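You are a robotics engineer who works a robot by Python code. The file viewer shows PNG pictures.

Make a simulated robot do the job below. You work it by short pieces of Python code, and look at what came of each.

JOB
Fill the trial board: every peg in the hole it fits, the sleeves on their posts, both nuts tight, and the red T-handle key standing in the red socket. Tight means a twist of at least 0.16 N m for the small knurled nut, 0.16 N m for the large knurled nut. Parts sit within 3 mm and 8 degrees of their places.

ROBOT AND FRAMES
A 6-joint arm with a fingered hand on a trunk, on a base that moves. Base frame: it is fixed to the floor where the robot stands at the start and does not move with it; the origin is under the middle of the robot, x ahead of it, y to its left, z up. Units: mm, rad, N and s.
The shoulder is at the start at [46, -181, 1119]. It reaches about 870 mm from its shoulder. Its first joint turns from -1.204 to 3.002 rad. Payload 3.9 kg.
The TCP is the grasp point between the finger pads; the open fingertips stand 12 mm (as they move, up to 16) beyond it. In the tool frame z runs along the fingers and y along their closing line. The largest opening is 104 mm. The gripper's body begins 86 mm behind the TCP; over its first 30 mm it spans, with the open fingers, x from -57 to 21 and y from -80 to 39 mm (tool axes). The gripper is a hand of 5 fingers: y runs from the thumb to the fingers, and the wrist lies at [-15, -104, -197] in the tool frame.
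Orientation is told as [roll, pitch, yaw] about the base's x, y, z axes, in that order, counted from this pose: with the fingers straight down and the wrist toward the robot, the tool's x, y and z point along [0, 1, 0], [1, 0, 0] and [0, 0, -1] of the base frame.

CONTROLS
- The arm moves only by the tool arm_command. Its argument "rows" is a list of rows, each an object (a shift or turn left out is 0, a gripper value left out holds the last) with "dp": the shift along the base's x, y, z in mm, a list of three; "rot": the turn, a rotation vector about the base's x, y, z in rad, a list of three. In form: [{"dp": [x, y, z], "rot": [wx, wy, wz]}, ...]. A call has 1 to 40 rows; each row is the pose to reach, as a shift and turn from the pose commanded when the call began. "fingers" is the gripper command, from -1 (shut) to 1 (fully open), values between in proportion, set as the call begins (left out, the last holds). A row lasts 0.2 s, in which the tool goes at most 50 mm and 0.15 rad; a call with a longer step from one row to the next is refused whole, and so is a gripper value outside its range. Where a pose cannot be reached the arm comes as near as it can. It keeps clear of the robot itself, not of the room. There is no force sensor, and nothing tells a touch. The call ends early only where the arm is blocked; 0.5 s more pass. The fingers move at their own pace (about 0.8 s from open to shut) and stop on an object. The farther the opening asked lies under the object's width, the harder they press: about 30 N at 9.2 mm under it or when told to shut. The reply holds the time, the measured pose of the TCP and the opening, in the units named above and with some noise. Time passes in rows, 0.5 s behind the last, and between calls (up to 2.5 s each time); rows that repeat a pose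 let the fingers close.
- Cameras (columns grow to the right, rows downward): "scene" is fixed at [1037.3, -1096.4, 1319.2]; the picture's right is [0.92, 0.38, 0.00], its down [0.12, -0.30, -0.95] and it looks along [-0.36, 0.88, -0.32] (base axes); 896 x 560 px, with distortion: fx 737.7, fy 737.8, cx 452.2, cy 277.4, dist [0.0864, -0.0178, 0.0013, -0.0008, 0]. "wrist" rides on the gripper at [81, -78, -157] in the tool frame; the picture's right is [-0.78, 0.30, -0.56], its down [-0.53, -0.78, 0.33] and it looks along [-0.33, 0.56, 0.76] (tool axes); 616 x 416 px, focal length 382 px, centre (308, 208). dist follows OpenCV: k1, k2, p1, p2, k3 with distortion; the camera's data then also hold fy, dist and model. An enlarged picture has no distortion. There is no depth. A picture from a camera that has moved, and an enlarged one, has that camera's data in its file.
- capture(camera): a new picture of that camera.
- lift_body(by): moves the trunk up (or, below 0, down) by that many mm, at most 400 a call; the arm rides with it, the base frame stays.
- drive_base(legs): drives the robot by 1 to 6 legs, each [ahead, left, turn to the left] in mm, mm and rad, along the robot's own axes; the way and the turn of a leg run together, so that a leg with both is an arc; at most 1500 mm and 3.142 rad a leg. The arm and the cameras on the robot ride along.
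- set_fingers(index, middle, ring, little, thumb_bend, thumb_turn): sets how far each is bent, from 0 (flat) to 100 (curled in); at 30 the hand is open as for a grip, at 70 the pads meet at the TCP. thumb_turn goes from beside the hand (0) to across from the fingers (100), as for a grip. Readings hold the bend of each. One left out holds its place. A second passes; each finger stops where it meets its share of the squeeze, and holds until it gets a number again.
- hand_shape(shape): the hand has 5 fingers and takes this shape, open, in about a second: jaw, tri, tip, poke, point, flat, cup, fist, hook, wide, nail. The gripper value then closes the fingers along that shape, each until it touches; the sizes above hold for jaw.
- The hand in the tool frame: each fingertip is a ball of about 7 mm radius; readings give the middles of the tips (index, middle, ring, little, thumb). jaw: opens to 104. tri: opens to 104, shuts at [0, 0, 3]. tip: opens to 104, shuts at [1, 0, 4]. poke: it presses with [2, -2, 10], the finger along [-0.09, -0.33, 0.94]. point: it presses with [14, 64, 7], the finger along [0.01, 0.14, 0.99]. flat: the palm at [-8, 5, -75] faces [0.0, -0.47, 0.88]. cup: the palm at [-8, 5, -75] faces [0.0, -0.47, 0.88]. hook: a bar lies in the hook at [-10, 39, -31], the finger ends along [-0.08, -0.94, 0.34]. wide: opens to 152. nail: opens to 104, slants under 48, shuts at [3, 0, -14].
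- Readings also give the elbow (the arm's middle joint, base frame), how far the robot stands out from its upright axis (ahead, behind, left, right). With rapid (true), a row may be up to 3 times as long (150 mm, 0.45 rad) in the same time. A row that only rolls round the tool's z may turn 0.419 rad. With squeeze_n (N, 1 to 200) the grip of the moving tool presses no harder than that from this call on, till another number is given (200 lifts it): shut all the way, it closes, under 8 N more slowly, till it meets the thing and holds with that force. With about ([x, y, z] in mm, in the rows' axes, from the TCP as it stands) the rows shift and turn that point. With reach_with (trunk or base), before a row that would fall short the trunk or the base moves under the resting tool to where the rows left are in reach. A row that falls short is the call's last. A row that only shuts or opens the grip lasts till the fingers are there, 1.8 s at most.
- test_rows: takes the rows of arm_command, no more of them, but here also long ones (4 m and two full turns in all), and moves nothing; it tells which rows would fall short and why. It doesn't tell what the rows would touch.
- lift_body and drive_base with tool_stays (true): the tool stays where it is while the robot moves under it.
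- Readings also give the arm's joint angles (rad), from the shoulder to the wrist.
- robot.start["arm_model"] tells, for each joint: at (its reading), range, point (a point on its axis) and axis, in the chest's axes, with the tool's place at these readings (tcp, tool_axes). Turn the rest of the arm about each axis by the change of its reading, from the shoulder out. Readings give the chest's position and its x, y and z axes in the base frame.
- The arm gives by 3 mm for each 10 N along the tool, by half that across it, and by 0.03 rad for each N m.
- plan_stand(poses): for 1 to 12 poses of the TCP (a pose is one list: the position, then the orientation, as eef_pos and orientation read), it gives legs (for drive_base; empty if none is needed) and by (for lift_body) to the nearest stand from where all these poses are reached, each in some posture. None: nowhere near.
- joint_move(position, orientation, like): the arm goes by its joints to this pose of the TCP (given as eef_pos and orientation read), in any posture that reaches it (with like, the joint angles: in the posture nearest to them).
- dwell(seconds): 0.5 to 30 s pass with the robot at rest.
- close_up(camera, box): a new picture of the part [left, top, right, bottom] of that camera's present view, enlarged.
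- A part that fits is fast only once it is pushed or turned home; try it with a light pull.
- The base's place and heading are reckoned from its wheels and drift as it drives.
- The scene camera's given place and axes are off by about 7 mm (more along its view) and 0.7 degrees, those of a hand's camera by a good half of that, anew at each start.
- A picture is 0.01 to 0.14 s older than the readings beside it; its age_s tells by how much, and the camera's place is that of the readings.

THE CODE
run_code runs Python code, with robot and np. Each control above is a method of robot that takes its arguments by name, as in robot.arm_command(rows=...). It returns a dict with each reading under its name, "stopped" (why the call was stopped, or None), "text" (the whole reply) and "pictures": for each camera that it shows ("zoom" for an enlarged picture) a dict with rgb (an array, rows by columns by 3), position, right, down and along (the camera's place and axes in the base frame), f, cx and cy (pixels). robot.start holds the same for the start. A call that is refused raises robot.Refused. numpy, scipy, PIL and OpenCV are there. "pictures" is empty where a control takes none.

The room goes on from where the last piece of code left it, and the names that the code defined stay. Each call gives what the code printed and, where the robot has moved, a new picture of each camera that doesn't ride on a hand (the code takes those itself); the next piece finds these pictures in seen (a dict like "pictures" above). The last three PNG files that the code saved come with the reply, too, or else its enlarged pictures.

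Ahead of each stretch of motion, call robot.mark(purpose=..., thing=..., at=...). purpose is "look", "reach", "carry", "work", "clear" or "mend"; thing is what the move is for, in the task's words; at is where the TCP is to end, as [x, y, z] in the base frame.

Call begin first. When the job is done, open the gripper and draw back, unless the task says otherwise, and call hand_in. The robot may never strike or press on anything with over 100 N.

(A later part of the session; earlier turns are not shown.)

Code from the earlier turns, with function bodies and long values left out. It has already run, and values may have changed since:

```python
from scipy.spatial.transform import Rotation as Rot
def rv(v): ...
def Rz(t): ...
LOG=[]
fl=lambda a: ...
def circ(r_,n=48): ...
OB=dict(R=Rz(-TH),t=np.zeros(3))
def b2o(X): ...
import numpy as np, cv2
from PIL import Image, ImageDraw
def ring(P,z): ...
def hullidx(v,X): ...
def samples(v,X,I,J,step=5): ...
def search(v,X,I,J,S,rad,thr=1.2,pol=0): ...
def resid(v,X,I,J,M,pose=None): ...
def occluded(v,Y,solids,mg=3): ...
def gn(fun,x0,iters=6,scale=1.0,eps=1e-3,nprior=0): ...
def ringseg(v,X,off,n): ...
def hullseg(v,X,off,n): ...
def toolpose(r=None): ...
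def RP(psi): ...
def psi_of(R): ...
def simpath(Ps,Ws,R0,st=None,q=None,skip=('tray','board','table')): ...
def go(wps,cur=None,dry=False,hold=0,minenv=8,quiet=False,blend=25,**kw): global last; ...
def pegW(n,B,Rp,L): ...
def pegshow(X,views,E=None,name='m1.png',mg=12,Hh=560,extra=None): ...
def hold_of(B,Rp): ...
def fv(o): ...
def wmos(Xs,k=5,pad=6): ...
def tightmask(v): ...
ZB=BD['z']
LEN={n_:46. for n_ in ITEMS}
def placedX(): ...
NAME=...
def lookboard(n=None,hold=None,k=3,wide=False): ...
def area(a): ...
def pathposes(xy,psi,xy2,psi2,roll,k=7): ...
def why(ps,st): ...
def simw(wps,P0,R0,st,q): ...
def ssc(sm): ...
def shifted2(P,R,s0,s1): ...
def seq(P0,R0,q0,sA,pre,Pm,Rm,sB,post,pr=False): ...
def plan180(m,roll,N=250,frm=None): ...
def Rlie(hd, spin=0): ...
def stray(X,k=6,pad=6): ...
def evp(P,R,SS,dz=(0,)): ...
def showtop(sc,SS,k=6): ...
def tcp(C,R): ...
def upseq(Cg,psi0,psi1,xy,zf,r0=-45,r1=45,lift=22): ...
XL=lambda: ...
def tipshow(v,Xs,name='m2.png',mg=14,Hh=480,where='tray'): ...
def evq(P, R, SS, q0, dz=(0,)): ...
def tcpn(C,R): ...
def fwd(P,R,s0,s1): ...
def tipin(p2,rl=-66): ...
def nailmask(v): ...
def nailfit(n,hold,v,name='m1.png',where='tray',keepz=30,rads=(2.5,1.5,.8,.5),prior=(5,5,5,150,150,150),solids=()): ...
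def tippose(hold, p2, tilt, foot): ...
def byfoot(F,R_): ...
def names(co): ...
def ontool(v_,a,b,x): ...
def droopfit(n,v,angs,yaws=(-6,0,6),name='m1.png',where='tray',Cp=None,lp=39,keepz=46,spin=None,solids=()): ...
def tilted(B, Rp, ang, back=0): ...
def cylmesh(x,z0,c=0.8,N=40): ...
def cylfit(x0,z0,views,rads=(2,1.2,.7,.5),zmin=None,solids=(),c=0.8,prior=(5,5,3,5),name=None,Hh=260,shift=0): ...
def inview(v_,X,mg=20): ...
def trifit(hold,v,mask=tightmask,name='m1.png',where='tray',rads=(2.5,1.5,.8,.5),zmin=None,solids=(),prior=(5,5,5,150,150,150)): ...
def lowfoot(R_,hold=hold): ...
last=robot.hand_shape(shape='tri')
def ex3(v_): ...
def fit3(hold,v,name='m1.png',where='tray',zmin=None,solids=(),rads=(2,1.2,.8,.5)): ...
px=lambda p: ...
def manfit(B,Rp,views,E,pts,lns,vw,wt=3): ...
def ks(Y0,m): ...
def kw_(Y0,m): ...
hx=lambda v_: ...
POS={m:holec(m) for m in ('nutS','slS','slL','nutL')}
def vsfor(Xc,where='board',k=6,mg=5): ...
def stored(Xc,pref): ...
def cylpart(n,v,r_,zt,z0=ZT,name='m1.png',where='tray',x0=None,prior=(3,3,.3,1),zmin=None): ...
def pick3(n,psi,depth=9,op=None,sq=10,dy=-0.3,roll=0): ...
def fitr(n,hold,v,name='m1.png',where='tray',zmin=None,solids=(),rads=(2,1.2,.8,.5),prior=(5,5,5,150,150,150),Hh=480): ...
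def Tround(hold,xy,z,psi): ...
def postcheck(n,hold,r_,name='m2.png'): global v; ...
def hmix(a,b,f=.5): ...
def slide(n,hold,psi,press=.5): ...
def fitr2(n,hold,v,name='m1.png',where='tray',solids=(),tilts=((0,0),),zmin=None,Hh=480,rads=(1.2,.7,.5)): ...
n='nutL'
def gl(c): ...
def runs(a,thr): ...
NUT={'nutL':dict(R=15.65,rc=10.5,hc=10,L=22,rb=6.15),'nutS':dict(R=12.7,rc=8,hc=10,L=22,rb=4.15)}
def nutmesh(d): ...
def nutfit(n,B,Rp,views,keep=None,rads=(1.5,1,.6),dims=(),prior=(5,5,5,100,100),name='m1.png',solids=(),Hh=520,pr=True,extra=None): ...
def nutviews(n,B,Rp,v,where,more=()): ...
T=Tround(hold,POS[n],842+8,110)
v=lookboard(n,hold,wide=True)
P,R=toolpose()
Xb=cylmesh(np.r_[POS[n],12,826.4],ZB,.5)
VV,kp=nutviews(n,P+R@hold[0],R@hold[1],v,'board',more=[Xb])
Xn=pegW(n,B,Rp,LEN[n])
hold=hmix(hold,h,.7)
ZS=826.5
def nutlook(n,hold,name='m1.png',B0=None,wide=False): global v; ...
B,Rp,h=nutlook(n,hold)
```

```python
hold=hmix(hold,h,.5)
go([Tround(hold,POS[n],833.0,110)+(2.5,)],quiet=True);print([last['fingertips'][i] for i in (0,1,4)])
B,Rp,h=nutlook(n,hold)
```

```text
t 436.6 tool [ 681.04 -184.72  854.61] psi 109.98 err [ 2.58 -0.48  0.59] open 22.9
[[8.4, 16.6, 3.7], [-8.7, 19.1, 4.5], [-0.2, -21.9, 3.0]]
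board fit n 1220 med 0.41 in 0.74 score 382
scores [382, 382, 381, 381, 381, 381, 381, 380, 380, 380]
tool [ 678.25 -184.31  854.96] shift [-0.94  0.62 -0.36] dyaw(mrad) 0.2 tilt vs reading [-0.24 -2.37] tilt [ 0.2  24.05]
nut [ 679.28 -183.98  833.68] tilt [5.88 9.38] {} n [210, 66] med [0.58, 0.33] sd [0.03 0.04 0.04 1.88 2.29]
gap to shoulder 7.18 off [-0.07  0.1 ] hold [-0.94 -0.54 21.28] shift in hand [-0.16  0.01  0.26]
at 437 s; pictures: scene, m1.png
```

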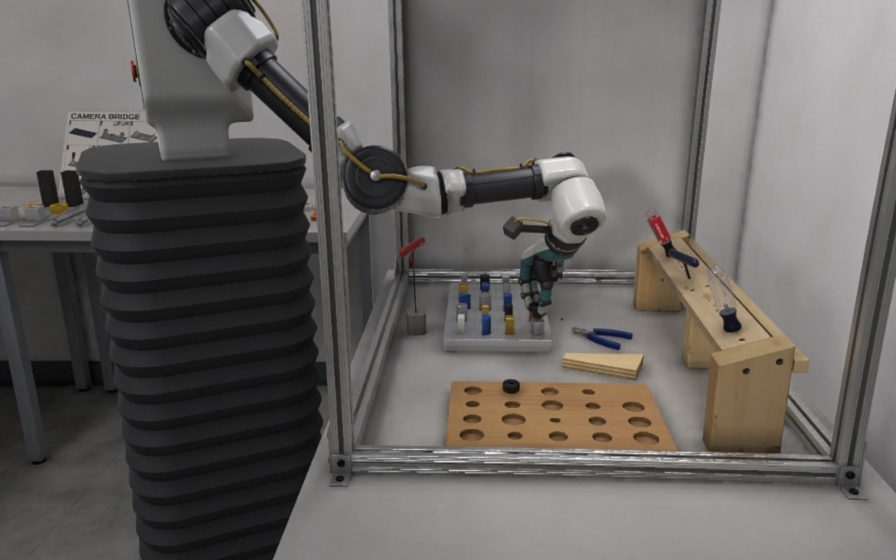

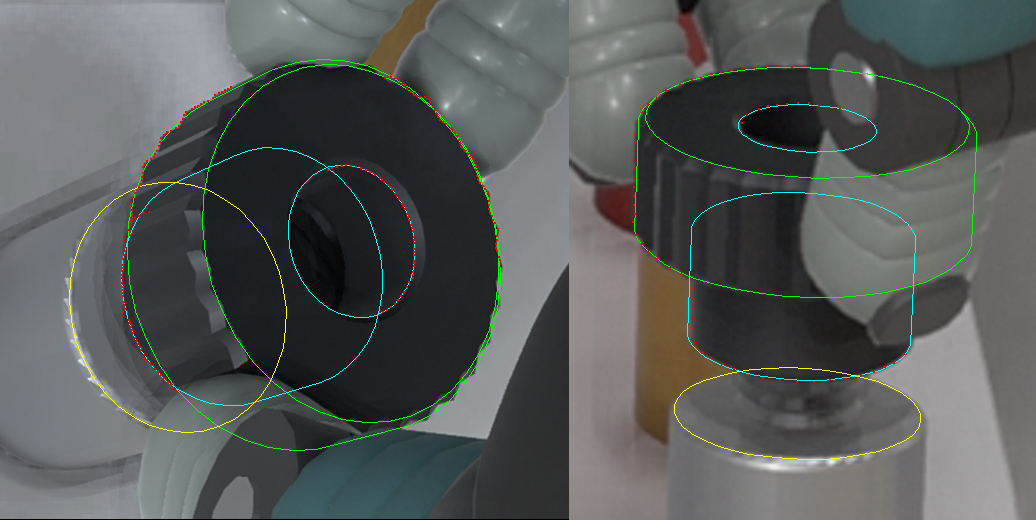

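```python
hold=hmix(hold,h,.5)
go([Tround(hold,POS[n],829.8,110)+(2.5,)],quiet=True);print([last['fingertips'][i] for i in (0,1,4)])
B,Rp,h=nutlook(n,hold)
```

```text
t 437.2 tool [ 681.04 -184.15  854.05] psi 109.99 err [2.71 0.27 3.11] open 23.5
[[8.4, 16.6, 3.7], [-9.0, 17.7, 4.7], [-0.2, -21.9, 3.0]]
board fit n 1219 med 0.42 in 0.75 score 379
scores [381, 379, 379, 379, 379, 379, 379, 379, 379, 379]
tool [ 678.19 -184.26  853.93] shift [ 0.74 -0.07  0.76] dyaw(mrad) -0.7 tilt vs reading [ 0.49 -2.42] tilt [ 2.01 24.14]
nut [ 679.29 -183.96  833.67] tilt [5.02 8.48] {} n [206, 68] med [0.69, 0.34] sd [0.03 0.03 0.05 1.86 2.21]
gap to shoulder 7.17 off [-0.06  0.12] hold [-0.98 -0.54 20.26] shift in hand [-0.12  0.   -0.89]
at 437 s; pictures: scene, m1.png
```

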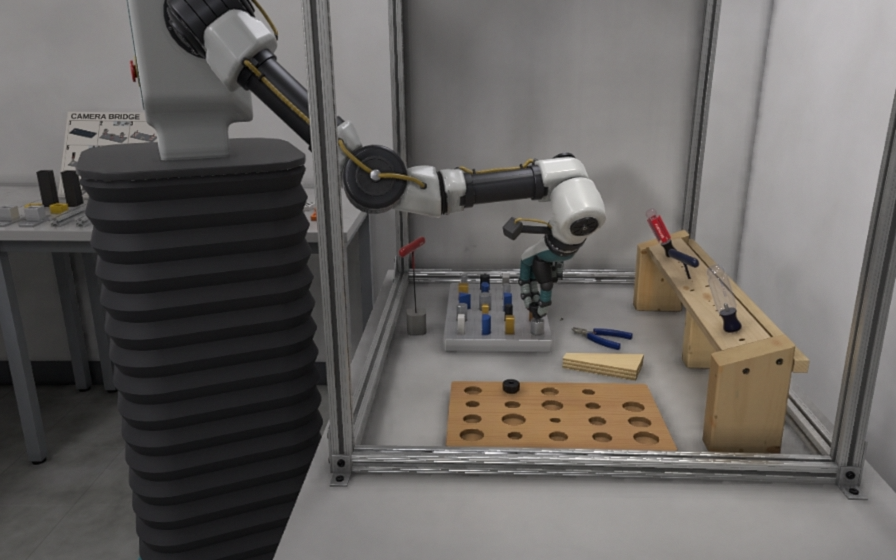

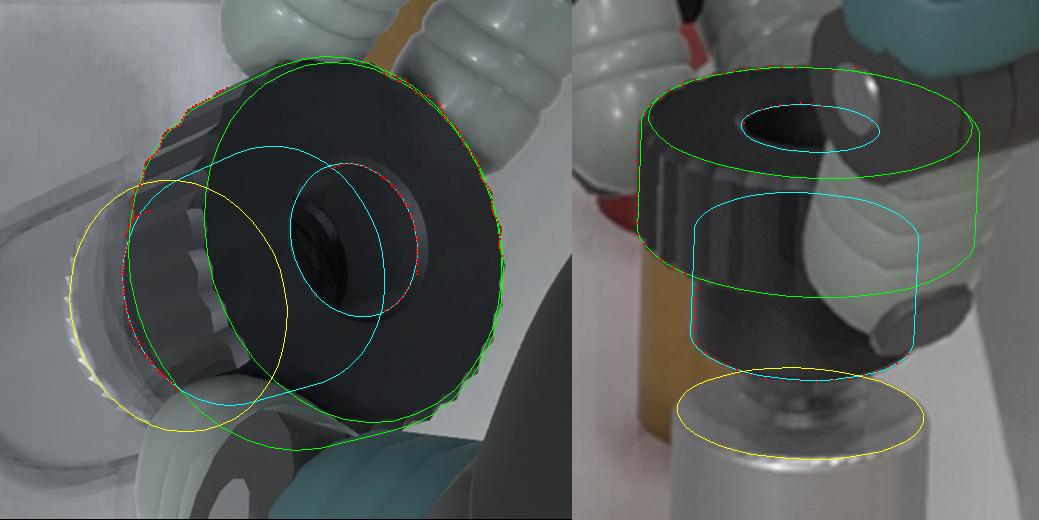

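```python
def turn(n,dpsi,dz=0,dz0=0,w=0.14,hold_=0,**kw):
    # turn the hand about the stud's axis; dz0 is added at once, dz along the way
    global last
    P,R=toolpose();C=np.r_[POS[n],P[2]];a=np.radians(dpsi);N=max(2,int(np.ceil(abs(a)/w))+1)
    inc=np.ones(N);inc[0]=inc[-1]=.5;f=np.cumsum(inc)/inc.sum()
    Ps=np.array([C+Rz(a*t)@(P-C)+[0,0,dz0+dz*t] for t in f]);Ws=np.array([[0,0,a*t] for t in f]);sm=simpath(Ps,Ws,R)
    rows=[dict(dp=[0,0,0])]*hold_+[dict(dp=fl((p-P)@OB['R']),rot=fl(w_@OB['R'])) for p,w_ in zip(Ps,Ws)]
    tx=robot.test_rows(rows=rows)['text'].split('\n')[0];assert tx.startswith('every row') and sm['env']>10,(tx,sm)
    last=robot.arm_command(rows=rows,**kw);LOG.append(last);P2,R2=toolpose()
    print('t',last['t'],'psi',round(psi_of(R2),1),'err',(P2-Ps[-1]).round(1),'open',last['opening'],[last['fingertips'][i] for i in (0,1,4)],last['stopped'] or '')
hold=h;P,R=toolpose();robot.mark(purpose='work',thing=NAME[n],at=fl(b2o(P)))
turn(n,-90,dz=-.4,dz0=1.2)
B,Rp,h=nutlook(n,hold)
```

```text
t 440.2 psi 19.9 err [3.2 0.5 0.5] open 23.5 [[8.9, 18.6, 3.8], [-9.1, 19.3, 3.2], [-0.7, -21.1, 3.1]] 
board fit n 440 med 0.3 in 0.71 score 199
scores [199, 199, 199, 199, 199, 199, 199, 134, 130, 93]
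tool [ 678.52 -182.91  853.12] shift [-1.73 -0.06 -1.36] dyaw(mrad) 3.0 tilt vs reading [-1.25  3.15] tilt [26.84  5.55]
nut [ 679.31 -183.66  833.14] tilt [  2.22 -10.13] {} n [212, 73] med [0.57, 0.3] sd [0.03 0.03 0.03 2.13 1.79]
gap to shoulder 6.64 off [-0.04  0.42] hold [-0.89 -0.13 19.99] shift in hand [ 0.09  0.41 -0.27]
at 440 s; pictures: scene, m1.png
```

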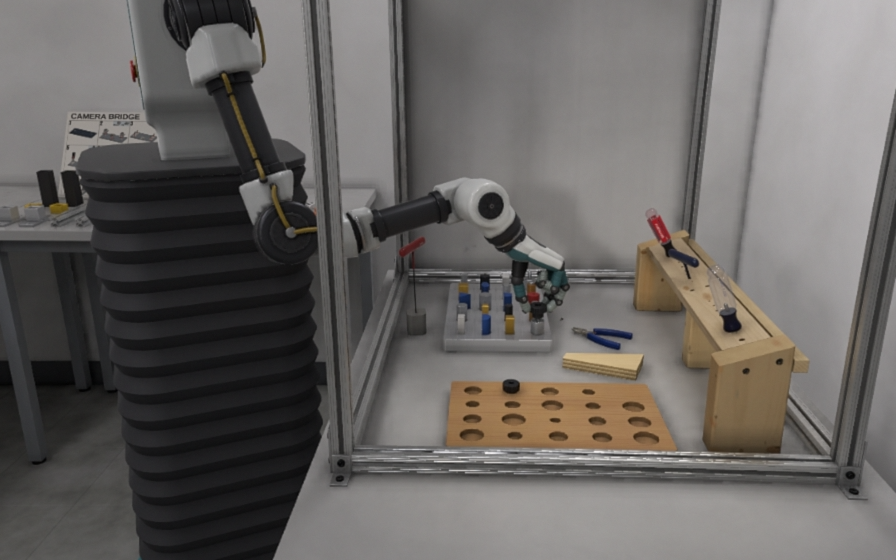

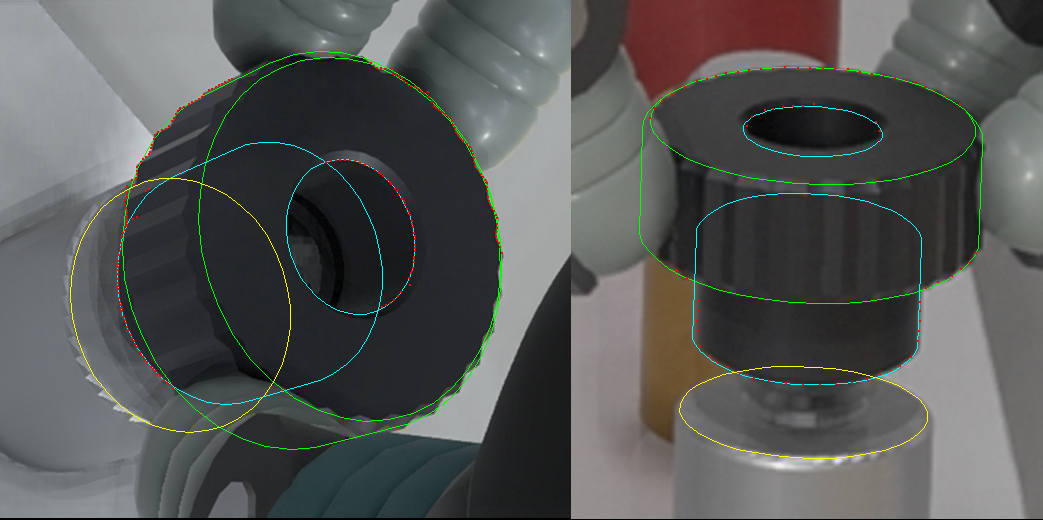

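```python
def nuth(n,z0,name=None):
    Xm=nutmesh(NUT[n])[0]+np.r_[POS[n],z0];Xb=cylmesh(np.r_[POS[n],12,826.5],ZB,.5);vs=vsfor(np.vstack([Xm,Xb]),mg=10);P,R=toolpose();ft=np.array(last['fingertips'],float)
    def ks(Y0,m):
        ok=np.ones(len(m),bool)
        for i in (0,1,4):
            if np.linalg.norm(P+R@ft[i]-vs.C)>np.linalg.norm(np.r_[POS[n],z0+16]-vs.C)+8: continue
            for dz in (0,-10,-20): ok&=np.linalg.norm(m-vs.pr(P+R@(ft[i]+[0,0,dz])),axis=1)>11*vs.ppm(P)
        return ok
    best=None
    for dz in (0,-1.5,1.5,-3,3):
        if z0+dz<ZS-.5: continue
        B,Rp,d=nutfit(n,np.r_[POS[n],z0+dz],np.eye(3),[vs],[ks],rads=(1.2,.7,.4),prior=(1,.005,20,.3,.3),name=None,pr=False)
        Xm,parts=nutmesh(NUT[n]);X=Xm+B;sc_=0
        for off,cnt in parts[:2]:
            I,J,S=samples(vs,X,*hullseg(vs,X,off,cnt),3);M,ok,w_=search(vs,X,I,J,S,.4*vs.ppm(B),thr=.8);d_=np.abs(np.diff(vs.pr(X[I]),axis=0)).sum()*0
            t_=vs.pr(X[J])-vs.pr(X[I]);hor=np.abs(t_[:,0])>np.abs(t_[:,1]);sc_+=(w_*ok*hor).sum()
        if best is None or sc_>best[0]: best=(sc_,B)
    B=best[1];B,Rp,d=nutfit(n,B,np.eye(3),[vs],[ks],rads=(.5,.4),prior=(1,.005,20,.3,.3),name=name,pr=False,extra=lambda v_:[(v_.pr(Xb[np.r_[0:40,0]]),'yellow')])
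    print('gap',round(B[2]-ZS,2),'du',round(B[0]-POS[n][0],2));return B[2]
z=nuth(n,833.2)
P,R=toolpose();robot.mark(purpose='work',thing=NAME[n],at=fl(b2o(P+R@[0,12,-1])))
last=robot.arm_command(rows=[dict(dp=fl(np.array([0,0,1.5]))),dict(dp=fl((R@[0,6,0]+[0,0,3.2])@OB['R'])),dict(dp=fl((R@[0,11,0]+[0,0,3.2])@OB['R']))],fingers=fv(60));LOG.append(last);print(last['fingertips'],last['bend'])
v=lookboard();P,R=toolpose();z=nuth(n,z)
Xn=nutmesh(NUT[n])[0][:160]+np.r_[POS[n],z];vw,vs=tipshow(v,[Xn],name='m2.png',mg=28,where='board',Hh=560)
```

```text
gap 6.87 du 0.12
[[8.7, 37.9, 4.2], [-9.3, 36.9, 4.5], [-24.5, -7.1, -59.8], [-37.6, -7.4, -67.5], [0.3, -41.8, 2.3]] [46.0, 47.0, 98.0, 100.0, 45.0, 100.0]
board fit n 380 med 0.39 in 0.74 score 165
scores [165, 165, 164, 164, 162, 161, 161, 97, 86, 69]
tool [ 688.1  -179.27  853.75] shift [-1.35 -2.37 -0.49] dyaw(mrad) -2.3 tilt vs reading [-1.75  2.97] tilt [23.05  0.13]
gap 6.87 du 0.11
tips [array([ 720.9, -158.2,  850.4]), array([ 648.8, -193.2,  850.4])]
at 441 s; pictures: scene, m2.png
```

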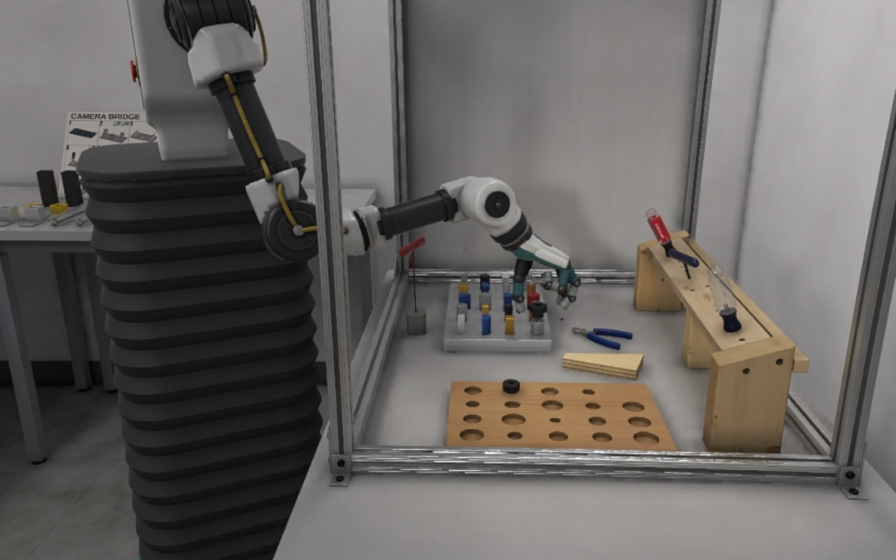

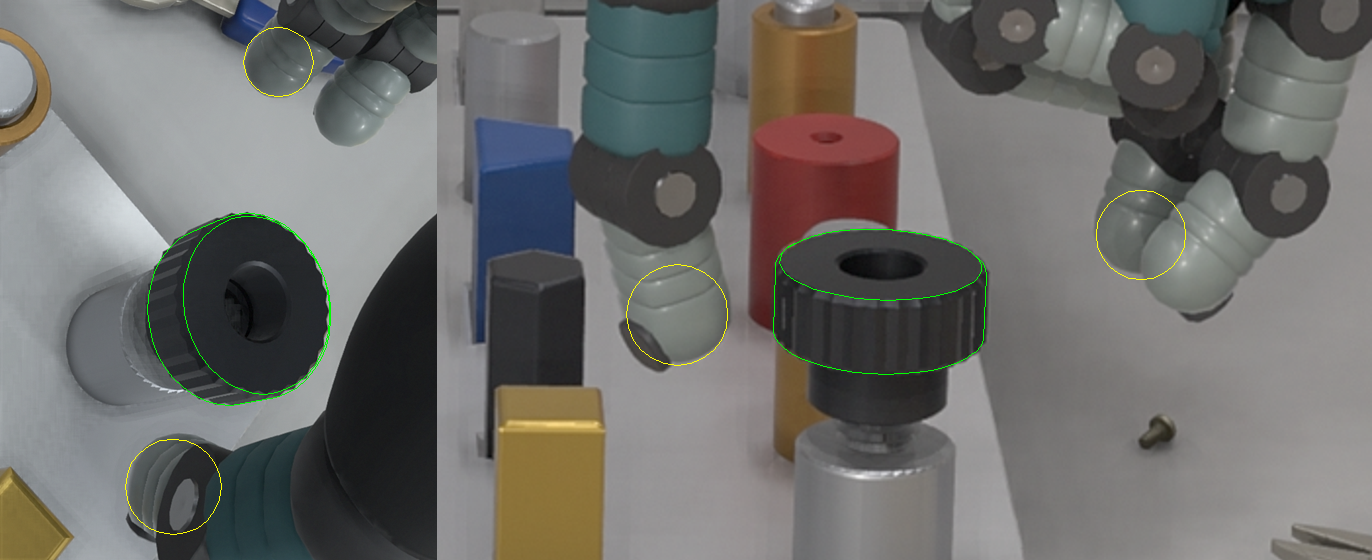

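```python
def orbit(n,orbits,dz,rx,ry,per=16,lead=True,out=0,cy=0.8,tip=None,dry=False):
    # the thumb's tip goes clockwise round the nut's rim; the hand does not turn
    global last
    P,R=toolpose();t=P+R@(THB if tip is None else tip);psi=np.radians(psi_of(R));ey=np.array([np.cos(psi),np.sin(psi),0]);ex=np.array([-np.sin(psi),np.cos(psi),0])
    C=np.r_[POS[n],t[2]]+cy*ey;a0=np.arctan2((t-C)@ex,(t-C)@ey);N=int(round(orbits*per));k=1/np.cos(np.pi/per)**.5
    pt=lambda a,e=0:C+((ry+e)*np.cos(a)*ey+(rx+e)*np.sin(a)*ex)*k
    Ts=[]
    if lead: Ts+=[pt(a0,2.5)]
    for i in range(1,N+1): Ts.append(pt(a0-2*np.pi*orbits*i/N)+[0,0,dz*i/N])
    if out: Ts.append(pt(a0-2*np.pi*orbits-.1,out)+[0,0,dz])
    Ps=np.array(Ts)-t+P;sm=simpath(Ps,np.zeros((len(Ps),3)),R);rows=[dict(dp=fl((p-P)@OB['R'])) for p in Ps]
    tx=robot.test_rows(rows=rows)['text'].split('\n')[0];print(len(rows),'rows env',sm['env'],sm['near'],tx)
    if dry: return
    assert tx.startswith('every row') and sm['env']>10
    robot.mark(purpose='work',thing=NAME[n],at=fl(b2o(Ps[-1])))
    last=robot.arm_command(rows=rows);LOG.append(last);P2,R2=toolpose();print('t',last['t'],'err',(P2-Ps[-1]).round(1),last['fingertips'][4],last['stopped'] or '')
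THB=np.array([0.2,-41.6,2.5])
orbit(n,1,-2.3,21.6,22.2)
v=lookboard();z=nuth(n,z-1.5,name='m1.png');P,R=toolpose();print('thumb to axis',np.linalg.norm((P+R@THB)[:2]-POS[n]),(P+R@THB)[2]-z)
```

```text
17 rows env 16 {'keyh': (16, 2)} every row is in reach
t 445.2 err [-0.  -3.5  0.5] [1.5, -41.1, 3.1] 
board fit n 295 med 0.33 in 0.72 score 135
scores [136, 136, 136, 135, 135, 134, 134, 134, 70, 39]
tool [ 696.94 -177.29  850.95] shift [0.39 0.67 0.37] dyaw(mrad) 0.3 tilt vs reading [-1.6   0.11] tilt [24.04 -2.29]
gap 6.88 du 0.17
thumb to axis 22.683483637174284 14.131185269786101
at 445 s; pictures: scene, m1.png
```

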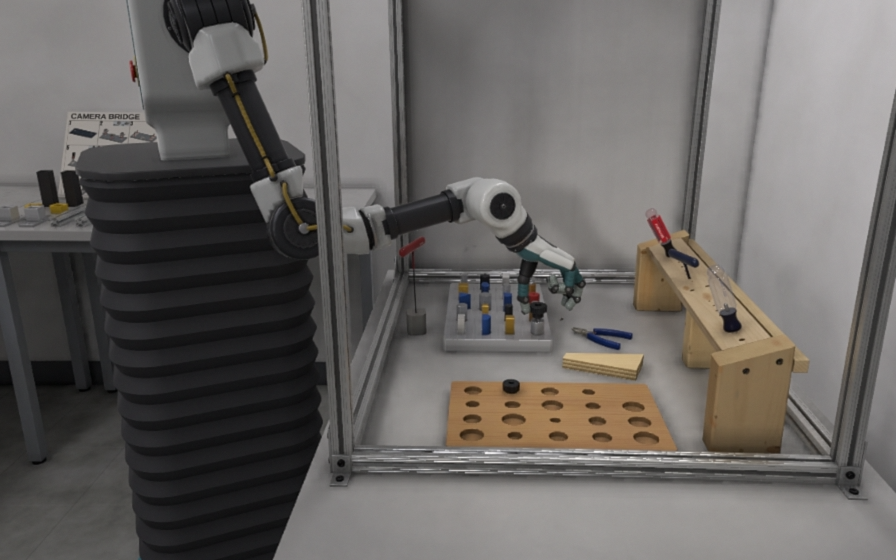

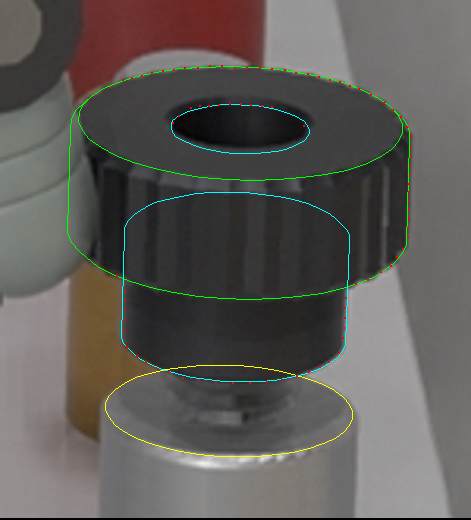

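```python
vw0,vs0=vw,vs
vw1,vs1=tipshow(v,[Xn],name='m2.png',mg=14,where='board',Hh=560)
from scipy.ndimage import map_coordinates
def unwrap(v_,n,z,zs=(12,20),r_=None,K=720):
    r_=r_ or NUT[n]['R'];an=np.arange(K)*2*np.pi/K;zz=np.linspace(*zs,30);Y=np.stack([POS[n][0]+r_*np.cos(an)[None]+0*zz[:,None],POS[n][1]+r_*np.sin(an)[None]+0*zz[:,None],z+zz[:,None]+0*an[None]],-1)
    pp=v_.pr(Y.reshape(-1,3));im=v_.p['rgb'].astype(float).mean(-1);return map_coordinates(im,[pp[:,1],pp[:,0]],order=1).reshape(30,K)[::-1]
def topring(v_,n,z,K=720):
    an=np.arange(K)*2*np.pi/K;rr=np.linspace(NUT[n]['R']-2,NUT[n]['R']+1.5,30);Y=np.stack([POS[n][0]+rr[:,None]*np.cos(an),POS[n][1]+rr[:,None]*np.sin(an),np.full((30,K),z+NUT[n]['L']-.7)],-1)
    pp=v_.pr(Y.reshape(-1,3));im=v_.p['rgb'].astype(float).mean(-1);return map_coordinates(im,[pp[:,1],pp[:,0]],order=1).reshape(30,K)[::-1]
A=np.vstack([unwrap(vs0,n,z)[:,420:700],unwrap(vs1,n,z)[:,420:700]]);Bm=np.vstack([topring(vw0,n,z),topring(vw1,n,z)])
Image.fromarray(np.clip(A*3,0,255).astype(np.uint8)).resize((1400,300)).save('m1.png');Image.fromarray(np.clip(Bm*1.5,0,255).astype(np.uint8)).resize((1440,240)).save('m3.png')
```

```text
tips [array([ 728.8, -155.8,  846.9]), array([ 657.9, -190. ,  846.9])]
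at 445 s; pictures: m2.png, m1.png, m3.png
```

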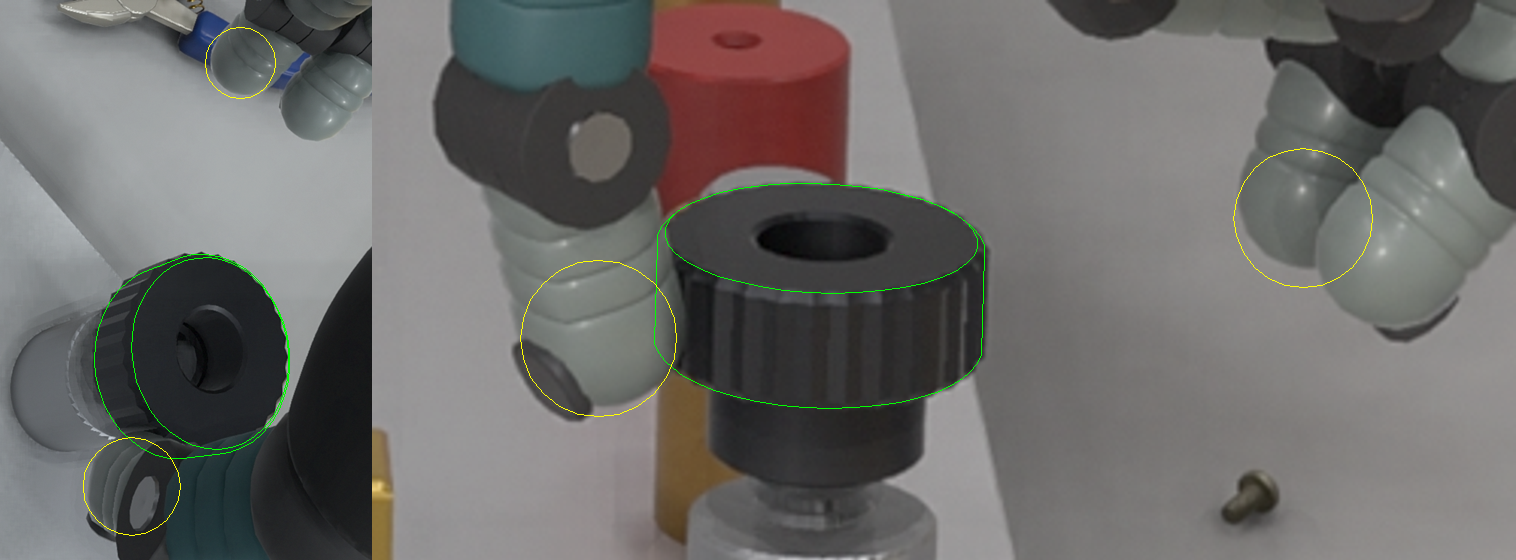

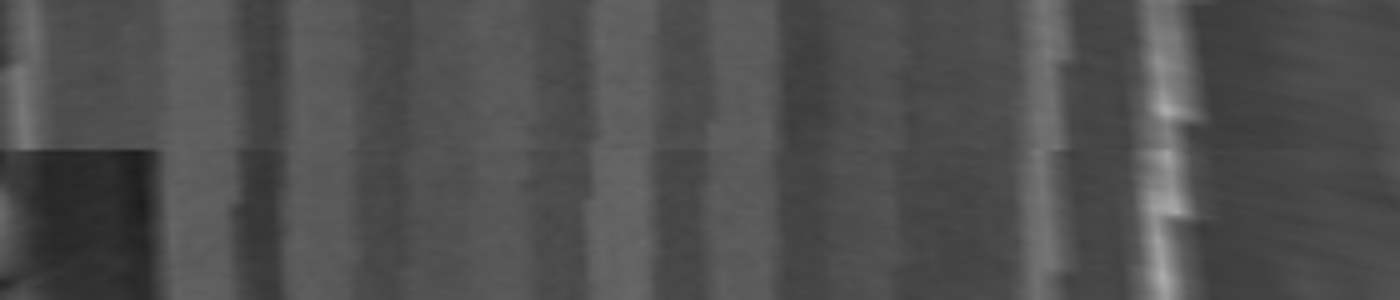

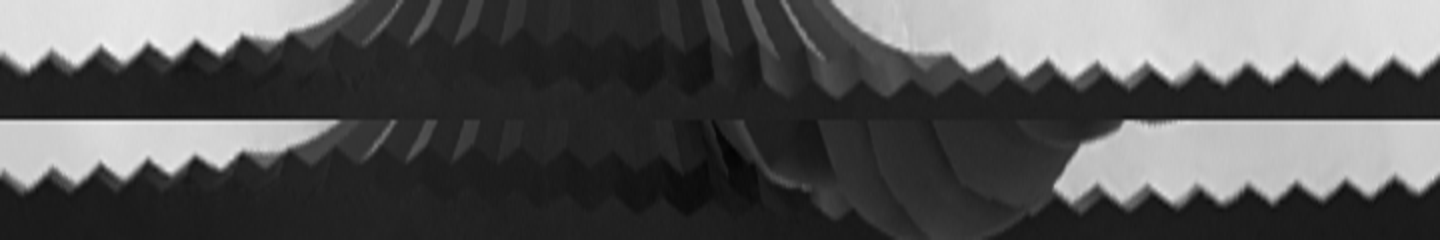

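```python
def orbit(n,orbits,zb,dz,rx,ry,per=16,out=0,cy=0.4,dry=False):
    # the thumb's tip goes clockwise round the nut's rim, from height zb on; the hand does not turn
    global last
    P,R=toolpose();t=P+R@THB;psi=np.radians(psi_of(R));ey=np.array([np.cos(psi),np.sin(psi),0]);ex=np.array([-np.sin(psi),np.cos(psi),0])
    C=np.r_[POS[n],zb]+cy*ey;a0=np.arctan2((t-C)@ex,(t-C)@ey);N=int(round(orbits*per));k=1/np.cos(np.pi/per)**.5
    pt=lambda a,e=0:C+((ry+e)*np.cos(a)*ey+(rx+e)*np.sin(a)*ex)*k
    Ts=[pt(a0-.1,1.5)]
    for i in range(1,N+1): Ts.append(pt(a0-2*np.pi*orbits*i/N)+[0,0,dz*i/N])
    if out: Ts.append(pt(a0-2*np.pi*orbits-.1,out)+[0,0,dz])
    Ps=np.array(Ts)-t+P;sm=simpath(Ps,np.zeros((len(Ps),3)),R);rows=[dict(dp=fl((p-P)@OB['R'])) for p in Ps]
    tx=robot.test_rows(rows=rows)['text'].split('\n')[0];print(len(rows),'rows env',sm['env'],sm['near'],tx)
    if dry: return
    assert tx.startswith('every row') and sm['env']>10
    robot.mark(purpose='work',thing=NAME[n],at=fl(b2o(Ps[-1])))
    last=robot.arm_command(rows=rows);LOG.append(last);P2,R2=toolpose();print('t',last['t'],'err',(P2-Ps[-1]).round(1),last['fingertips'][4],last['stopped'] or '')
orbit(n,1,z+17,-2.0,20.0,20.4)
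v=lookboard();z=nuth(n,z-1.5);P,R=toolpose();print('thumb to axis',np.linalg.norm((P+R@THB)[:2]-POS[n]),(P+R@THB)[2]-z)
vw2,vs2=tipshow(v,[nutmesh(NUT[n])[0][:160]+np.r_[POS[n],z]],name='m2.png',mg=14,where='board',Hh=480)
Bm=np.vstack([topring(vw1,n,833.37),topring(vw2,n,z)]);Image.fromarray(np.clip(Bm*1.5,0,255).astype(np.uint8)).resize((1440,240)).save('m3.png')
```

```text
17 rows env 17 {'keyh': (17, 2)} every row is in reach
t 449.1 err [ 1.  -0.8  0. ] [4.2, -43.8, 2.7] 
board fit n 267 med 0.28 in 0.72 score 130
scores [131, 131, 130, 130, 130, 130, 129, 71, 57, 30]
tool [ 698.34 -175.45  852.02] shift [ 0.32  0.25 -0.23] dyaw(mrad) 1.2 tilt vs reading [-1.72  2.11] tilt [25.31 -1.53]
gap 6.35 du 0.17
thumb to axis 20.799074158884242 15.598079308707156
tips [array([ 730.2, -153.9,  848.1]), array([ 655.8, -186.5,  848.2])]
at 449 s; pictures: scene, m2.png, m3.png
```

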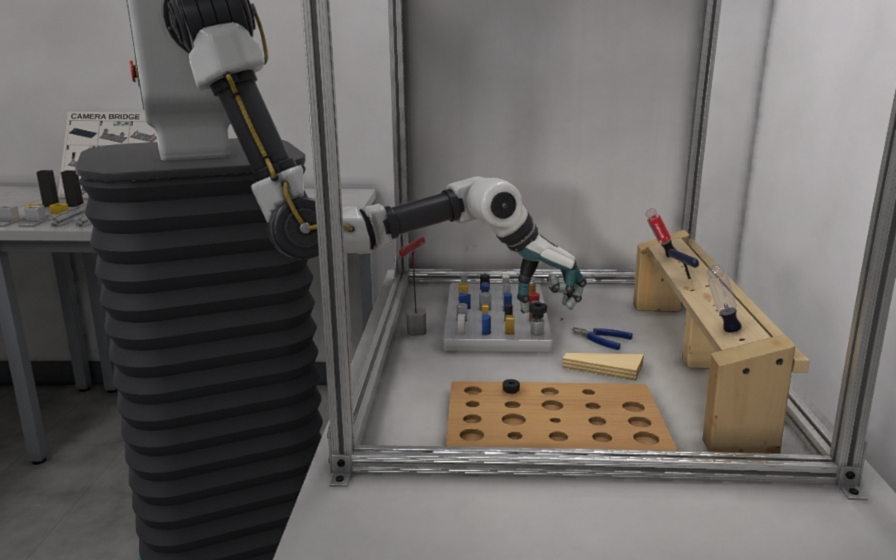

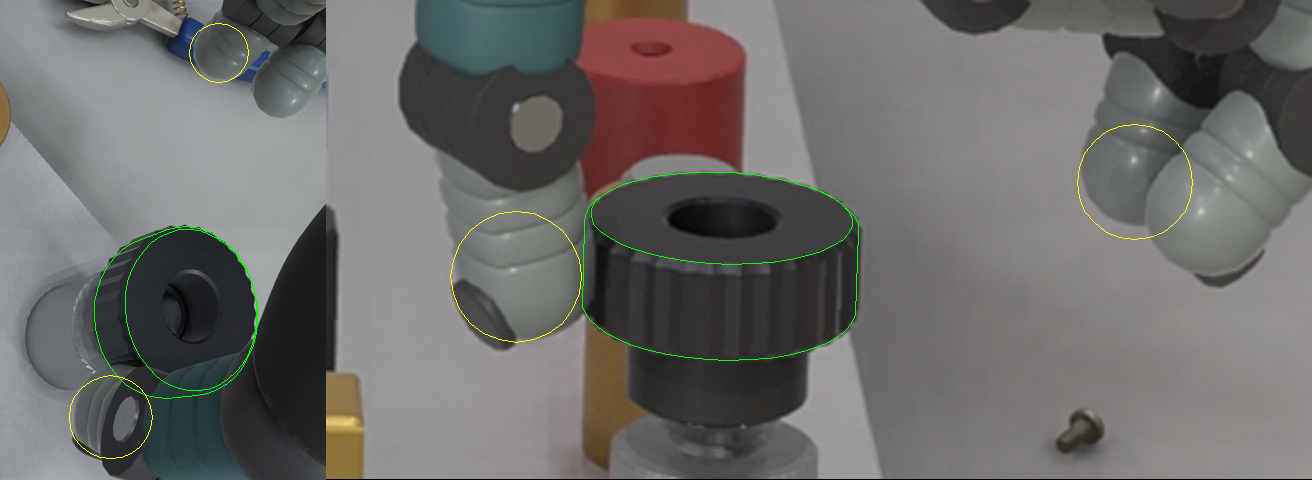

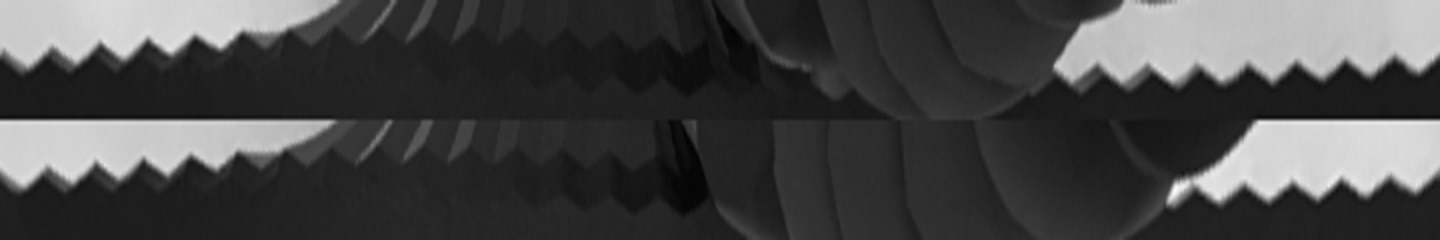

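```python
def orbit(n,orbits,zb,dz,rx,ry,per=16,out=0,cy=0.4,dry=False,**kw):
    # the thumb's tip goes clockwise round the nut's rim, from height zb on; the hand does not turn
    global last
    P,R=toolpose();t=P+R@THB;psi=np.radians(psi_of(R));ey=np.array([np.cos(psi),np.sin(psi),0]);ex=np.array([-np.sin(psi),np.cos(psi),0])
    C=np.r_[POS[n],zb]+cy*ey;a0=np.arctan2((t-C)@ex,(t-C)@ey);N=int(round(orbits*per));k=1/np.cos(np.pi/per)**.5
    pt=lambda a,e=0:C+((ry+e)*np.cos(a)*ey+(rx+e)*np.sin(a)*ex)*k
    Ts=[pt(a0-.1,1.5)]
    for i in range(1,N+1): Ts.append(pt(a0-2*np.pi*orbits*i/N)+[0,0,dz*i/N])
    if out: Ts.append(pt(a0-2*np.pi*orbits-.1,out)+[0,0,dz])
    Ps=np.array(Ts)-t+P;sm=simpath(Ps,np.zeros((len(Ps),3)),R);rows=[dict(dp=fl((p-P)@OB['R'])) for p in Ps]
    tx=robot.test_rows(rows=rows)['text'].split('\n')[0];print(len(rows),'rows env',sm['env'],sm['near'],tx)
    if dry: return
    assert tx.startswith('every row') and sm['env']>10
    robot.mark(purpose='work',thing=NAME[n],at=fl(b2o(Ps[-1])))
    last=robot.arm_command(rows=rows,**kw);LOG.append(last);P2,R2=toolpose();print('t',last['t'],'err',(P2-Ps[-1]).round(1),last['fingertips'][4],last['stopped'] or '')
orbit(n,1,z+17,-2.0,17.8,18.3,squeeze_n=30)
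v=lookboard();z=nuth(n,z-1.5);P,R=toolpose();print('thumb to axis',np.linalg.norm((P+R@THB)[:2]-POS[n]),(P+R@THB)[2]-z)
vw2,vs2=tipshow(v,[nutmesh(NUT[n])[0][:160]+np.r_[POS[n],z]],name='m2.png',mg=14,where='board',Hh=480)
```

```text
17 rows env 18 {'keyh': (18, 2)} every row is in reach
t 453.0 err [ 0.6 -2.4 -1.1] [2.0, -43.7, 3.2] 
board fit n 252 med 0.25 in 0.72 score 121
scores [121, 121, 121, 121, 121, 121, 120, 119, 60, 35]
tool [ 700.14 -176.67  850.84] shift [0.44 1.24 0.66] dyaw(mrad) -0.1 tilt vs reading [-1.39  2.08] tilt [17.14 -3.04]
gap 5.52 du 0.18
thumb to axis 19.482565873539578 15.589730665215598
tips [array([ 731.9, -155.1,  846.6]), array([ 658.5, -189.9,  846.9])]
at 453 s; pictures: scene, m2.png
```

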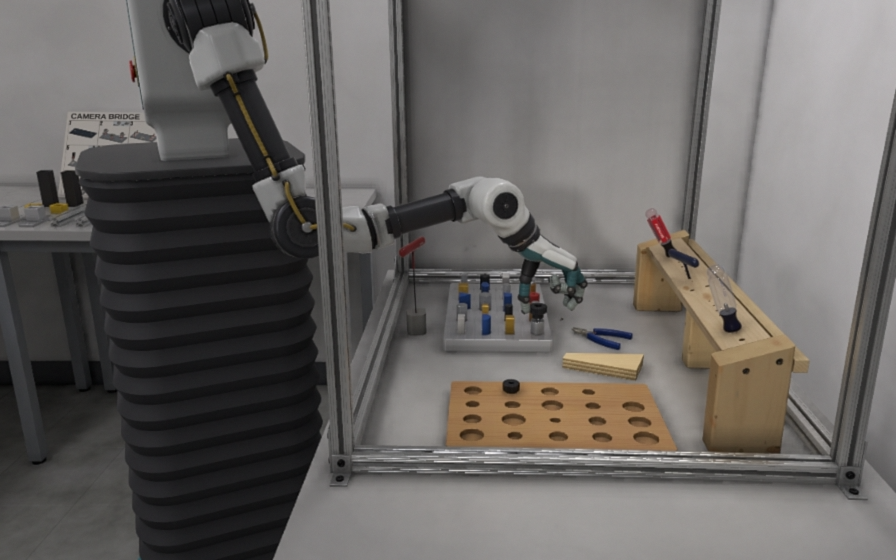

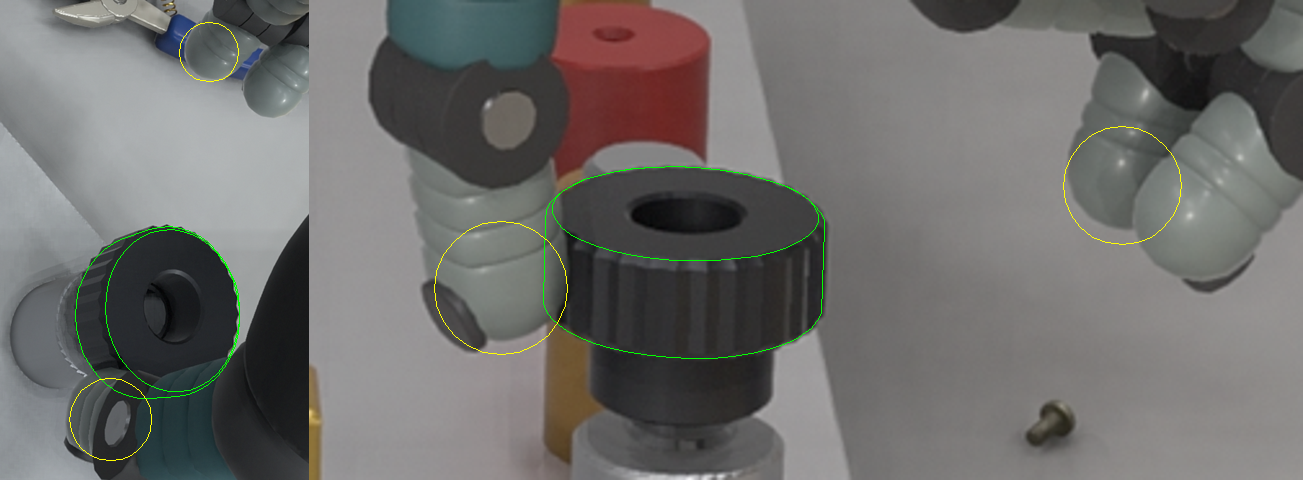

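```python
orbit(n,2,z+17,-2.4,16.0,17.8,cy=0)
v=lookboard();z=nuth(n,z-2);P,R=toolpose();print('thumb to axis',np.linalg.norm((P+R@THB)[:2]-POS[n]),(P+R@THB)[2]-z)
vw2,vs2=tipshow(v,[nutmesh(NUT[n])[0][:160]+np.r_[POS[n],z]],name='m2.png',mg=14,where='board',Hh=480)
```

```text
33 rows env 19 {'keyh': (19, 2)} every row is in reach
t 460.3 err [1.6 1.  1.2] [3.9, -46.2, 2.9] 
board fit n 225 med 0.35 in 0.73 score 94
scores [93, 93, 93, 93, 93, 93, 93, 92, 48, 25]
tool [ 702.66 -175.35  850.08] shift [-0.03 -0.28 -0.21] dyaw(mrad) 1.6 tilt vs reading [-2.37  1.56] tilt [17.   -2.82]
gap 4.04 du 0.18
thumb to axis 16.659001929611666 16.312097324376623
tips [array([ 734.5, -153.8,  845.9]), array([ 658. , -187.6,  846.4])]
at 460 s; pictures: scene, m2.png
```

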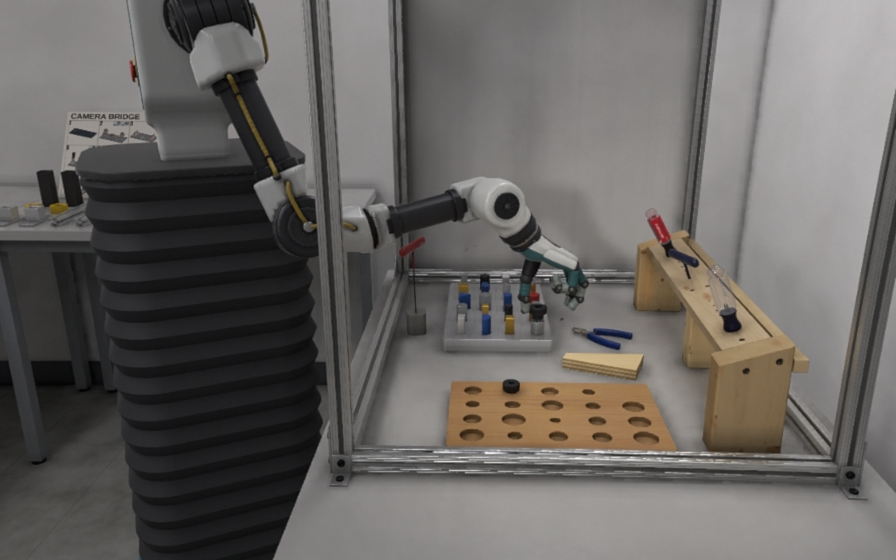

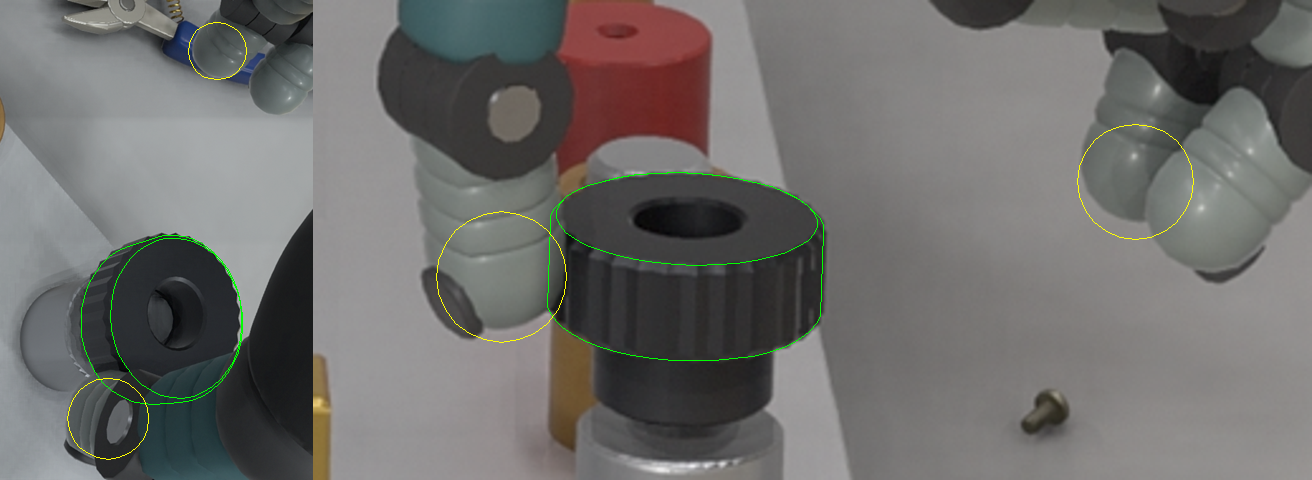

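```python
orbit(n,3,z+17,-2.4,17.8,18.3,per=13)
v=lookboard();z=nuth(n,z-2.4,name='m1.png');P,R=toolpose();print('thumb to axis',np.linalg.norm((P+R@THB)[:2]-POS[n]),(P+R@THB)[2]-z)
```

```text
40 rows env 18 {'keyh': (18, 2)} every row is in reach
t 468.8 err [2.  0.9 1.7] [4.3, -45.0, 3.0] 
board fit n 237 med 0.34 in 0.73 score 106
scores [107, 106, 106, 105, 105, 105, 105, 105, 53, 32]
tool [ 701.1  -176.47  848.68] shift [-0.75 -1.96 -0.13] dyaw(mrad) 1.4 tilt vs reading [-2.56  1.86] tilt [19.38 -2.24]
gap 2.2 du 0.18
thumb to axis 18.506700082096923 16.64881810954637
at 469 s; pictures: scene, m1.png
```

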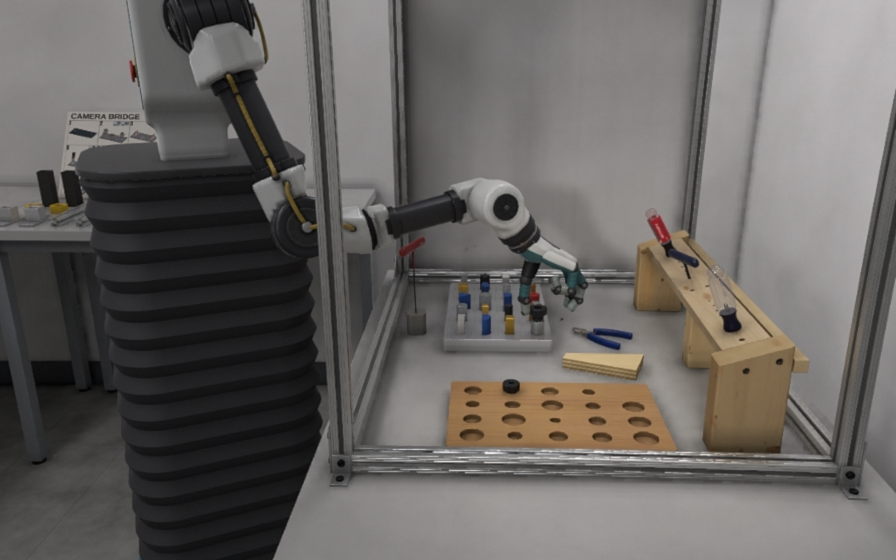

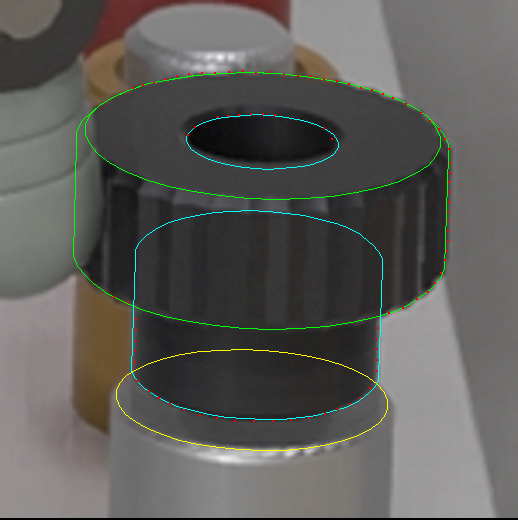

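```python
orbit(n,3,z+17,-1.9,17.5,17.8,per=13,cy=.3)
v=lookboard();z=nuth(n,z-1.9,name='m1.png');P,R=toolpose();print('thumb to axis',np.linalg.norm((P+R@THB)[:2]-POS[n]),(P+R@THB)[2]-z)
```

```text
40 rows env 17 {'keyh': (17, 3)} every row is in reach
t 477.3 err [ 0.8 -2.3  1.1] [1.3, -44.8, 2.0] 
board fit n 234 med 0.33 in 0.71 score 102
scores [103, 103, 103, 103, 102, 102, 102, 75, 54, 32]
tool [ 701.5  -176.9   847.24] shift [1.06 0.69 0.7 ] dyaw(mrad) -0.1 tilt vs reading [-2.37  2.03] tilt [19.66 -4.41]
gap 0.52 du 0.2
thumb to axis 18.28512836245179 16.901696301335278
at 477 s; pictures: scene, m1.png
```

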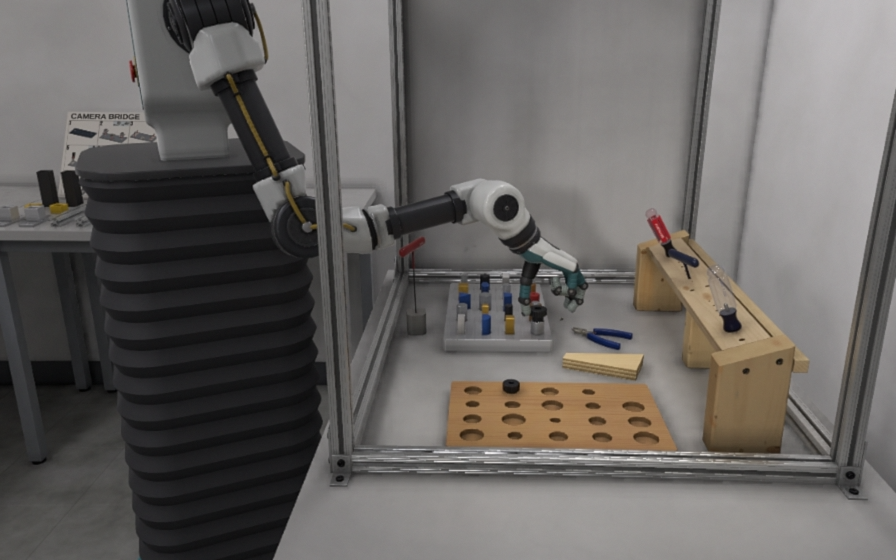

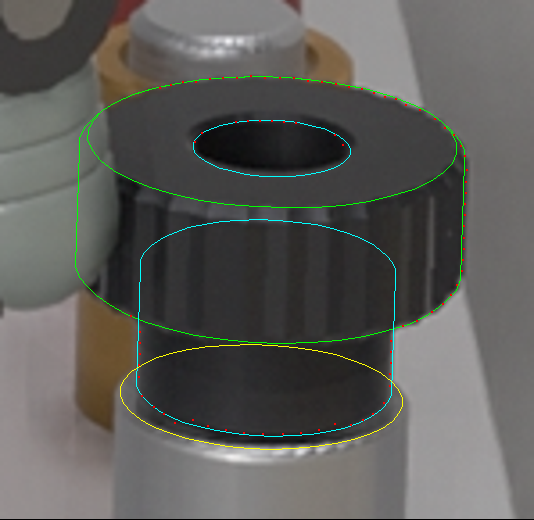

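```python
def Tnut(n,psi,zt,dy=-0.8):
    R_=RP(psi);return np.r_[POS[n],zt]-R_@[-0.2,dy,3.4],R_
zt=z+NUT[n]['L']-5.6;T=Tnut(n,110,zt);robot.mark(purpose='reach',thing=NAME[n],at=fl(b2o(T[0])))
Tm=Tnut(n,35,zt+4);go([Tm,(T[0]+[0,0,4],T[1]),T+(6,)],blend=4)
v=lookboard();P,R=toolpose();print('axis in tool',R.T@(np.r_[POS[n],zt]-P),psi_of(R))
vwA,vsA=tipshow(v,[nutmesh(NUT[n])[0][:160]+np.r_[POS[n],z]],name='m2.png',mg=14,where='board',Hh=480);zA=nuth(n,z)
```

```text
15 rows {'err': np.float64(0.0), 'env': 32, 'near': {'keyh': (32, 3)}, 'bellows': 32, 'smin': 49, 'lim': np.float64(0.32), 'q': array([ 0.63,  0.39,  0.  ,  0.94,  0.95, -1.68, -1.67])} every row is in reach
t 480.9 tool [ 684.13 -182.8   847.01] psi 109.84 err [5.24 0.6  0.38] open 60.2
board fit n 1208 med 0.41 in 0.73 score 391
scores [394, 392, 392, 391, 391, 391, 391, 390, 390, 382]
tool [ 682.75 -180.69  847.61] shift [ 0.67  2.85 -0.3 ] dyaw(mrad) -3.3 tilt vs reading [ 2.9  -4.13] tilt [1.7  4.16]
axis in tool [ 4.33 -2.07  4.39] 109.52337603787593
tips [array([ 661.5, -148.7,  842.9]), array([ 695.6, -216.4,  844.5])]
gap 0.53 du 0.09
at 481 s; pictures: scene, m2.png
```

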